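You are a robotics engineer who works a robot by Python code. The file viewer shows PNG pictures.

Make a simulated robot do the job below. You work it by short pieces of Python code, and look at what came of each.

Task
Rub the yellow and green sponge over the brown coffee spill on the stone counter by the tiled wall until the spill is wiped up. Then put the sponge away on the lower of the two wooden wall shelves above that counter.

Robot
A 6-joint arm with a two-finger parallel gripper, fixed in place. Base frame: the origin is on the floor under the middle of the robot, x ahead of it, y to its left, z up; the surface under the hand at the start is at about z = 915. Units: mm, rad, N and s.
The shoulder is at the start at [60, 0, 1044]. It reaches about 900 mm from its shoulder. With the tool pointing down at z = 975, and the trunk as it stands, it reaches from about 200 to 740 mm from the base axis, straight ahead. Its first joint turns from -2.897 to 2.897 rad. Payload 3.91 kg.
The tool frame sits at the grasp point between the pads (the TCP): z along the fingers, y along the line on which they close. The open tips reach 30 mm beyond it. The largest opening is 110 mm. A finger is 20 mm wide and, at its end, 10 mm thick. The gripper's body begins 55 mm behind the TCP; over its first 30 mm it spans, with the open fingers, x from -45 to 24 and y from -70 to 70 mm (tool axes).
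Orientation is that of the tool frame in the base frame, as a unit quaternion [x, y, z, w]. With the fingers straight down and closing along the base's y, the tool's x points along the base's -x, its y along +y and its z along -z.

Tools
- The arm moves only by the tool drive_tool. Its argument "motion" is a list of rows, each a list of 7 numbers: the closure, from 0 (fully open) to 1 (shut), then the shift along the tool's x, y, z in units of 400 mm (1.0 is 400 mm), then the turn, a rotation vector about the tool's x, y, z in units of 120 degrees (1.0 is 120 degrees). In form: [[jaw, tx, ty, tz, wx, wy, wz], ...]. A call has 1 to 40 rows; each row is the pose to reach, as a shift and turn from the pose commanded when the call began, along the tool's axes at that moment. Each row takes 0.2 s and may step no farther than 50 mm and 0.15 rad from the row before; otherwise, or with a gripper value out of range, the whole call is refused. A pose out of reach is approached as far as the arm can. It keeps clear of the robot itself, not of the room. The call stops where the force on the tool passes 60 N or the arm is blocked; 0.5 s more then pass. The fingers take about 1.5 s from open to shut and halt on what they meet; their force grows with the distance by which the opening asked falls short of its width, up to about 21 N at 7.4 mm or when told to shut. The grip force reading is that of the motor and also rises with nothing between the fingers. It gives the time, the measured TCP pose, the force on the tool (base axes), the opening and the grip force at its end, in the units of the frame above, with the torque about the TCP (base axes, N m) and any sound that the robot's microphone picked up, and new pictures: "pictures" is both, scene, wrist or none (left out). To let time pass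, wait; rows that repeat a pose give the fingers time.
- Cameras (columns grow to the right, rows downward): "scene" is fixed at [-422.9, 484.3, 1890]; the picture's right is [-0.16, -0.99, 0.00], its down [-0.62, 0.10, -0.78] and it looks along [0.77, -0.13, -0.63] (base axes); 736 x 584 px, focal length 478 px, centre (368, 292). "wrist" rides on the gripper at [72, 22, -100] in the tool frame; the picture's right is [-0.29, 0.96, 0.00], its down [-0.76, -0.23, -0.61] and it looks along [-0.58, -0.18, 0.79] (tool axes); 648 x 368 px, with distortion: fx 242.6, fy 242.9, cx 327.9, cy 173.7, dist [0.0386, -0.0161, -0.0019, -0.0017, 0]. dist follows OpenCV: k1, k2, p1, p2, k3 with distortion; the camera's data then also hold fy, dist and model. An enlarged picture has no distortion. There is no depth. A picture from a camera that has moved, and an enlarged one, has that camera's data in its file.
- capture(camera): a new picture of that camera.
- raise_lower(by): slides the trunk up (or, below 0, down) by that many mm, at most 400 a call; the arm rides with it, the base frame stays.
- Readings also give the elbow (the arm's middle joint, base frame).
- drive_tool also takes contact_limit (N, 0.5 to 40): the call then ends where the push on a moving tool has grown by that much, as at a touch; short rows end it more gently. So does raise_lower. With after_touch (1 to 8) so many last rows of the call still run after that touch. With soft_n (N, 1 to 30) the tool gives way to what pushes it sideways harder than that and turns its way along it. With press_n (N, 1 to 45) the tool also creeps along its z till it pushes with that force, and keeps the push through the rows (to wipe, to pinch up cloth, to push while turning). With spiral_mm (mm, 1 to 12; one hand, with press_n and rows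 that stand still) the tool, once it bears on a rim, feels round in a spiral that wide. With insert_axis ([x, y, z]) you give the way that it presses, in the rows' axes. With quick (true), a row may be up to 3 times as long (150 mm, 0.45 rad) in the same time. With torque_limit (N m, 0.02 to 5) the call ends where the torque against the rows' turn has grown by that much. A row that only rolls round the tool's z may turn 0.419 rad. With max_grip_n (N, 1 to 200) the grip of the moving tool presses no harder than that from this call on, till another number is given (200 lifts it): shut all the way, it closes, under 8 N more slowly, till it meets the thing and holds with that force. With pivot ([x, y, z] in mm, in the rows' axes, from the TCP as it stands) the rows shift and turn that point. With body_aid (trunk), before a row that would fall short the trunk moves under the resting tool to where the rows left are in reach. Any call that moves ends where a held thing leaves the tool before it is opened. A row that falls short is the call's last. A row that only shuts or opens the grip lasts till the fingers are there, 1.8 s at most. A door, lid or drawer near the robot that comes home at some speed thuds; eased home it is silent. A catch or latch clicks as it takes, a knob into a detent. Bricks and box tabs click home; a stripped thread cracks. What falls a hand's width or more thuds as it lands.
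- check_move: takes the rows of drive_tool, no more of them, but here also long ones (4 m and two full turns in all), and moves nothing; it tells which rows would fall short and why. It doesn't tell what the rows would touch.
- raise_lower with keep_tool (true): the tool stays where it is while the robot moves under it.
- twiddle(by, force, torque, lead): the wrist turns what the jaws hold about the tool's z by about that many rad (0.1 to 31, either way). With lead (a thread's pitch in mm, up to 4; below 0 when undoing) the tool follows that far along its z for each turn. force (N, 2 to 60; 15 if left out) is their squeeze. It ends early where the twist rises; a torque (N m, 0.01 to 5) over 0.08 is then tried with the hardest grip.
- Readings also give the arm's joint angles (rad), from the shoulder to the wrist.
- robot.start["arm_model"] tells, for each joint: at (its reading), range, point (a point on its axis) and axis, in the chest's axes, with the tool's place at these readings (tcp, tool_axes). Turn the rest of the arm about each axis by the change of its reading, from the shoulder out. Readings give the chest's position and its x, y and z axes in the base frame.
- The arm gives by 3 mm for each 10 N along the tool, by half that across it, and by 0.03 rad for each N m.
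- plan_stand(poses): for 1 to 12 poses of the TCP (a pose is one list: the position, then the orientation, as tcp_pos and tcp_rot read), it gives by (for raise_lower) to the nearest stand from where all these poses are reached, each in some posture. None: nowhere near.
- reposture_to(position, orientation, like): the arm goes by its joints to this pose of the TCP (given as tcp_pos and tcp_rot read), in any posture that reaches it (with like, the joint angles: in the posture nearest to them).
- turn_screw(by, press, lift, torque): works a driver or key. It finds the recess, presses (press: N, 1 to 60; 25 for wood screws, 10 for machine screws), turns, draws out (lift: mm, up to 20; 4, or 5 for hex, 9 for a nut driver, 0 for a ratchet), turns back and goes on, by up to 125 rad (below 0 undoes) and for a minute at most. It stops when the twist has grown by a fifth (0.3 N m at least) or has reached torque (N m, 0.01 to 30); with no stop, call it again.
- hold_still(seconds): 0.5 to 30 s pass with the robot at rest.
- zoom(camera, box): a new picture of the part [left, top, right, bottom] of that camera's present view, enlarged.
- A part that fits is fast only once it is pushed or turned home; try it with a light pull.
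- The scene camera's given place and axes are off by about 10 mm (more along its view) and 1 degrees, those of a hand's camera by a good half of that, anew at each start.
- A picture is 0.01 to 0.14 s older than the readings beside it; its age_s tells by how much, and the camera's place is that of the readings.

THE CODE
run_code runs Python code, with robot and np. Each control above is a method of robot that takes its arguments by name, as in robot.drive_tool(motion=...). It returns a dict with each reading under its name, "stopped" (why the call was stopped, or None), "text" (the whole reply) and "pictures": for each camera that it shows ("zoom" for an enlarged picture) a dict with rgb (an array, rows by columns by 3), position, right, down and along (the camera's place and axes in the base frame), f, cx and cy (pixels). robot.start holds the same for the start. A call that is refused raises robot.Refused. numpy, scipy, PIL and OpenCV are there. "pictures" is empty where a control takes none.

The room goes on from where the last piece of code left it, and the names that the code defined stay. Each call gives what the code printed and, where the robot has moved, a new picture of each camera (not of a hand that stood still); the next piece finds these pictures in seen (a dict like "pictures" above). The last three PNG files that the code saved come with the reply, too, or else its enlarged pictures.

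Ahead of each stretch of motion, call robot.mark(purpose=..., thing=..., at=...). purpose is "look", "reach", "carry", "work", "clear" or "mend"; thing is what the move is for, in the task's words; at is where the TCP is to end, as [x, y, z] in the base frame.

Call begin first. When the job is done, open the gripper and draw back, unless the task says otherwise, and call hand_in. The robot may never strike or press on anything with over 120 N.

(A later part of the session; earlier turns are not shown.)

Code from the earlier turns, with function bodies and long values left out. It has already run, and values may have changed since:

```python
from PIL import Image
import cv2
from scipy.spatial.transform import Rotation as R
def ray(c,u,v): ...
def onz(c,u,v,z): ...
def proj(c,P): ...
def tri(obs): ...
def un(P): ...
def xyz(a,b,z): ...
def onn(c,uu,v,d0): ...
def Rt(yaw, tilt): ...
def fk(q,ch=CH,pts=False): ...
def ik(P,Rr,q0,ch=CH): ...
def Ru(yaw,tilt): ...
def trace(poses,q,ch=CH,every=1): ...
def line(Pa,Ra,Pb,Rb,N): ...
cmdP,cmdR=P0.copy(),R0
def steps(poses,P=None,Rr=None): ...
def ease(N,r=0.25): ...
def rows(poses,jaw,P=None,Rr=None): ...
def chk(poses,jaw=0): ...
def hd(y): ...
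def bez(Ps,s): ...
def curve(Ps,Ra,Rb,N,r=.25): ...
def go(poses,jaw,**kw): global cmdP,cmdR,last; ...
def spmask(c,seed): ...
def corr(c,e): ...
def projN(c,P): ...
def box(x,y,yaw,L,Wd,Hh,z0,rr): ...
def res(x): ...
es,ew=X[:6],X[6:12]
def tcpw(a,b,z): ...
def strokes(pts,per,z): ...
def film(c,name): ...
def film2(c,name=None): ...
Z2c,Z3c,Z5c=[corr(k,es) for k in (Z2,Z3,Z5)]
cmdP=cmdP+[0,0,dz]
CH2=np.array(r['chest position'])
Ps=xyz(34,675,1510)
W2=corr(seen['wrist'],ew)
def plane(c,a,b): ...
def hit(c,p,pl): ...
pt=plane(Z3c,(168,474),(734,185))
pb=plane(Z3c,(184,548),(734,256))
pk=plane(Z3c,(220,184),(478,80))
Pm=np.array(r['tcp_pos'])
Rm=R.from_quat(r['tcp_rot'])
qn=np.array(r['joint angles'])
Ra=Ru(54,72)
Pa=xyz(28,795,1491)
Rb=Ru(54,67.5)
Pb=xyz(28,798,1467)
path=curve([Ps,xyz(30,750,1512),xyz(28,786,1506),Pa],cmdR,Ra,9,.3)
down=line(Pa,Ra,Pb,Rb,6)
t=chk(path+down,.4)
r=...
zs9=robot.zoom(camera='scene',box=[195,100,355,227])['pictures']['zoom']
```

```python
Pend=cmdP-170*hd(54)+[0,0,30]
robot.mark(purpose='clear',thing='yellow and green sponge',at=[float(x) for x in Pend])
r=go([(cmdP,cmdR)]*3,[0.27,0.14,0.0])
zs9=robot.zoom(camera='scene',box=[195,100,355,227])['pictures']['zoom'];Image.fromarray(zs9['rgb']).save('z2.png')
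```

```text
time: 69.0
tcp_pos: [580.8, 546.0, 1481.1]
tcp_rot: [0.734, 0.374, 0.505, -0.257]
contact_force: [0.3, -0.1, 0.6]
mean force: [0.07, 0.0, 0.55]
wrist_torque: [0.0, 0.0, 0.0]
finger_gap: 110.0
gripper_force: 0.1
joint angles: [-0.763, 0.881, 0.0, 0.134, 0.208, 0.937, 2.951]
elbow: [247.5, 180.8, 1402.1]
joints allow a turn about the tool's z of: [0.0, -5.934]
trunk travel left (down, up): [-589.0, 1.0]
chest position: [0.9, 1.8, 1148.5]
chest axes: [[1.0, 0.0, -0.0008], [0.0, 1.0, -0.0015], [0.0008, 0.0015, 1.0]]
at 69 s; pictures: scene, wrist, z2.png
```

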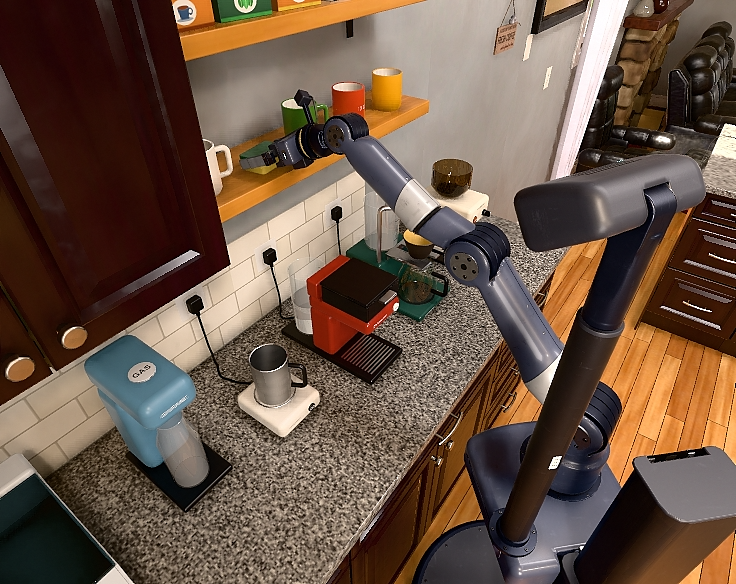

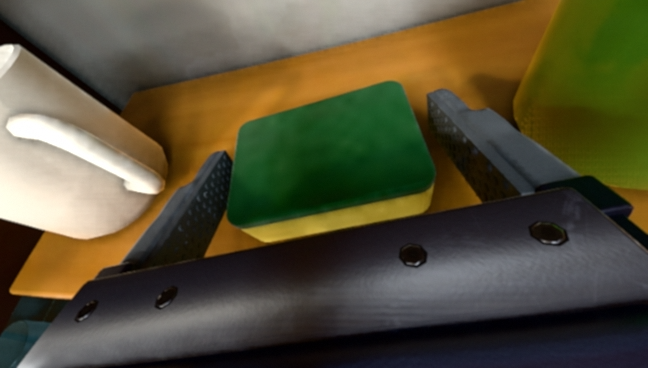

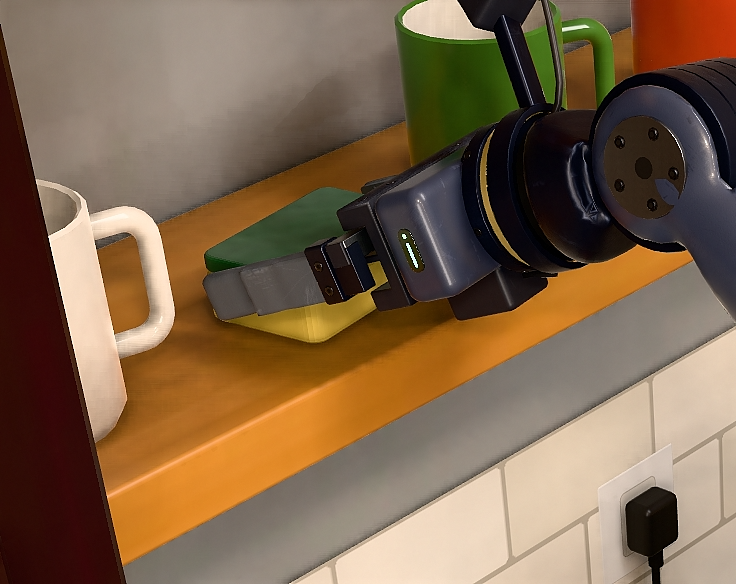

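```python
path=curve([cmdP,Pend],cmdR,cmdR,10,.35)
t=chk(path,0);print(t);assert t.startswith('every')
r=go(path,0)
Image.fromarray(robot.zoom(camera='scene',box=[160,0,460,240])['pictures']['zoom']['rgb']).save('z2.png')
zf=robot.zoom(camera='scene',box=[325,363,447,460])['pictures']['zoom'];Image.fromarray(zf['rgb']).save('z.png');print(film2(zf,'f2.png'))
```

```text
every row is in reach
time: 71.5
tcp_pos: [479.5, 408.8, 1512.9]
tcp_rot: [0.734, 0.374, 0.505, -0.257]
contact_force: [0.4, 0.2, 0.2]
wrist_torque: [-0.04, 0.0, 0.03]
finger_gap: 110.0
gripper_force: 0.1
joint angles: [-0.688, 0.274, 0.0, 0.97, 0.358, 0.735, 2.779]
elbow: [114.1, 42.3, 1507.9]
joints allow a turn about the tool's z of: [0.175, -5.76]
trunk travel left (down, up): [-589.0, 1.0]
chest position: [0.4, 1.2, 1148.5]
chest axes: [[1.0, 0.0, -0.0003], [0.0, 1.0, -0.001], [0.0003, 0.001, 1.0]]
(np.float32(-1.0516404), np.float32(1.6941322), np.float32(1.349012))
at 71 s; pictures: scene, wrist, z2.png, z.png, f2.png
```

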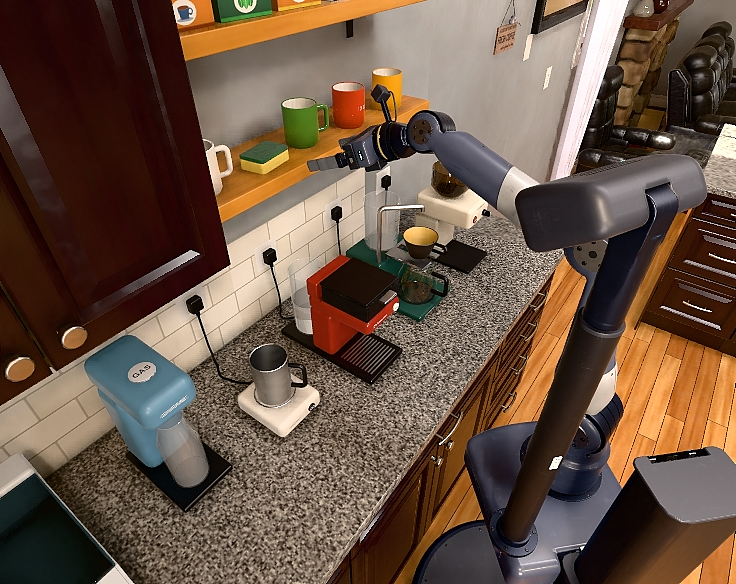

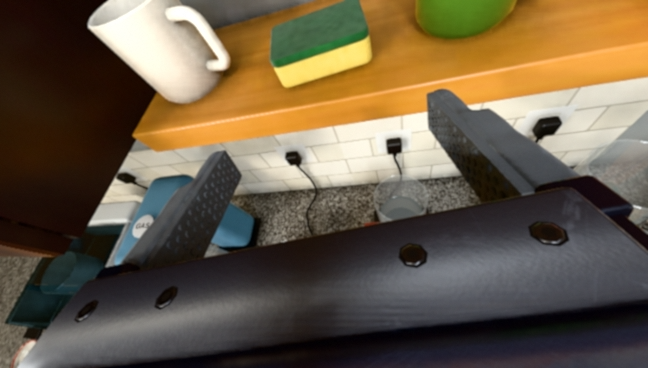

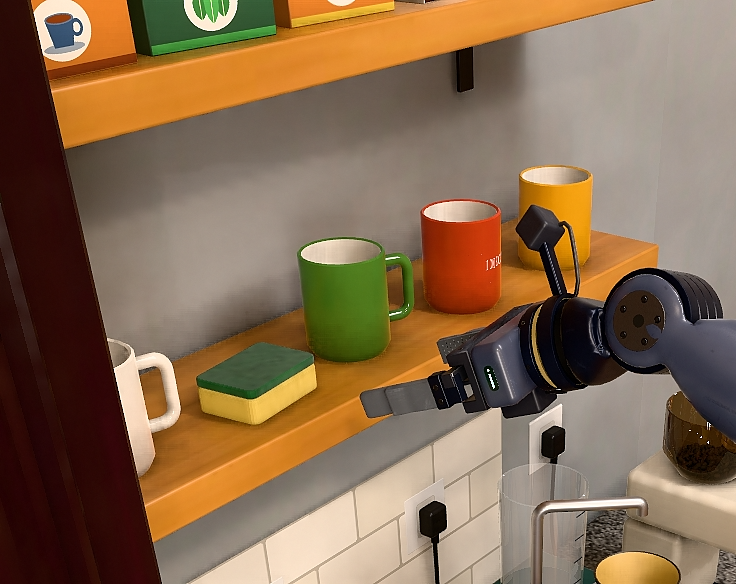

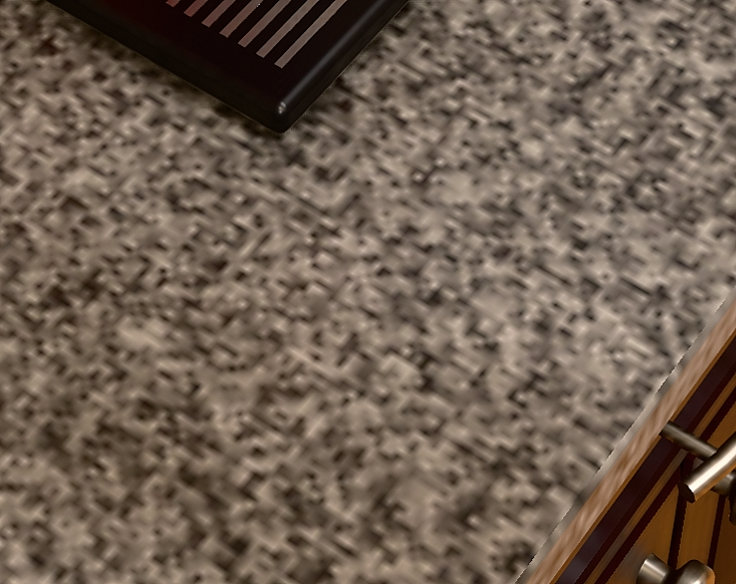

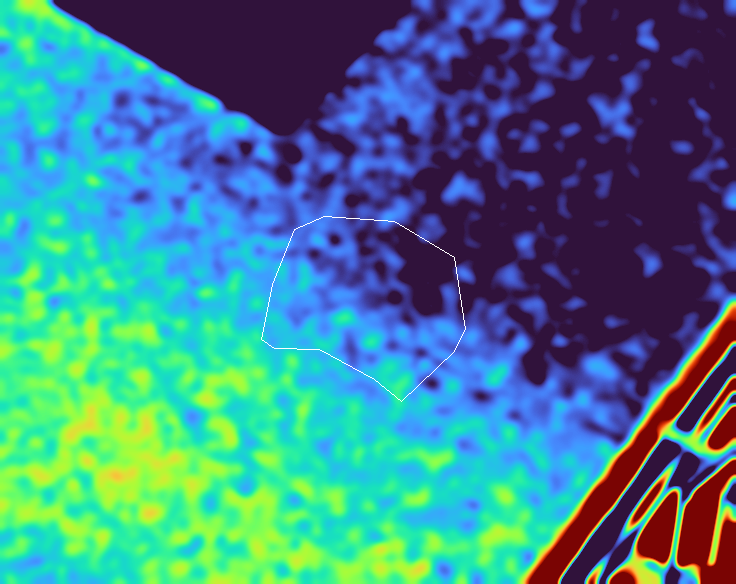

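Request:
hand_in()

```text
Handed in.
```

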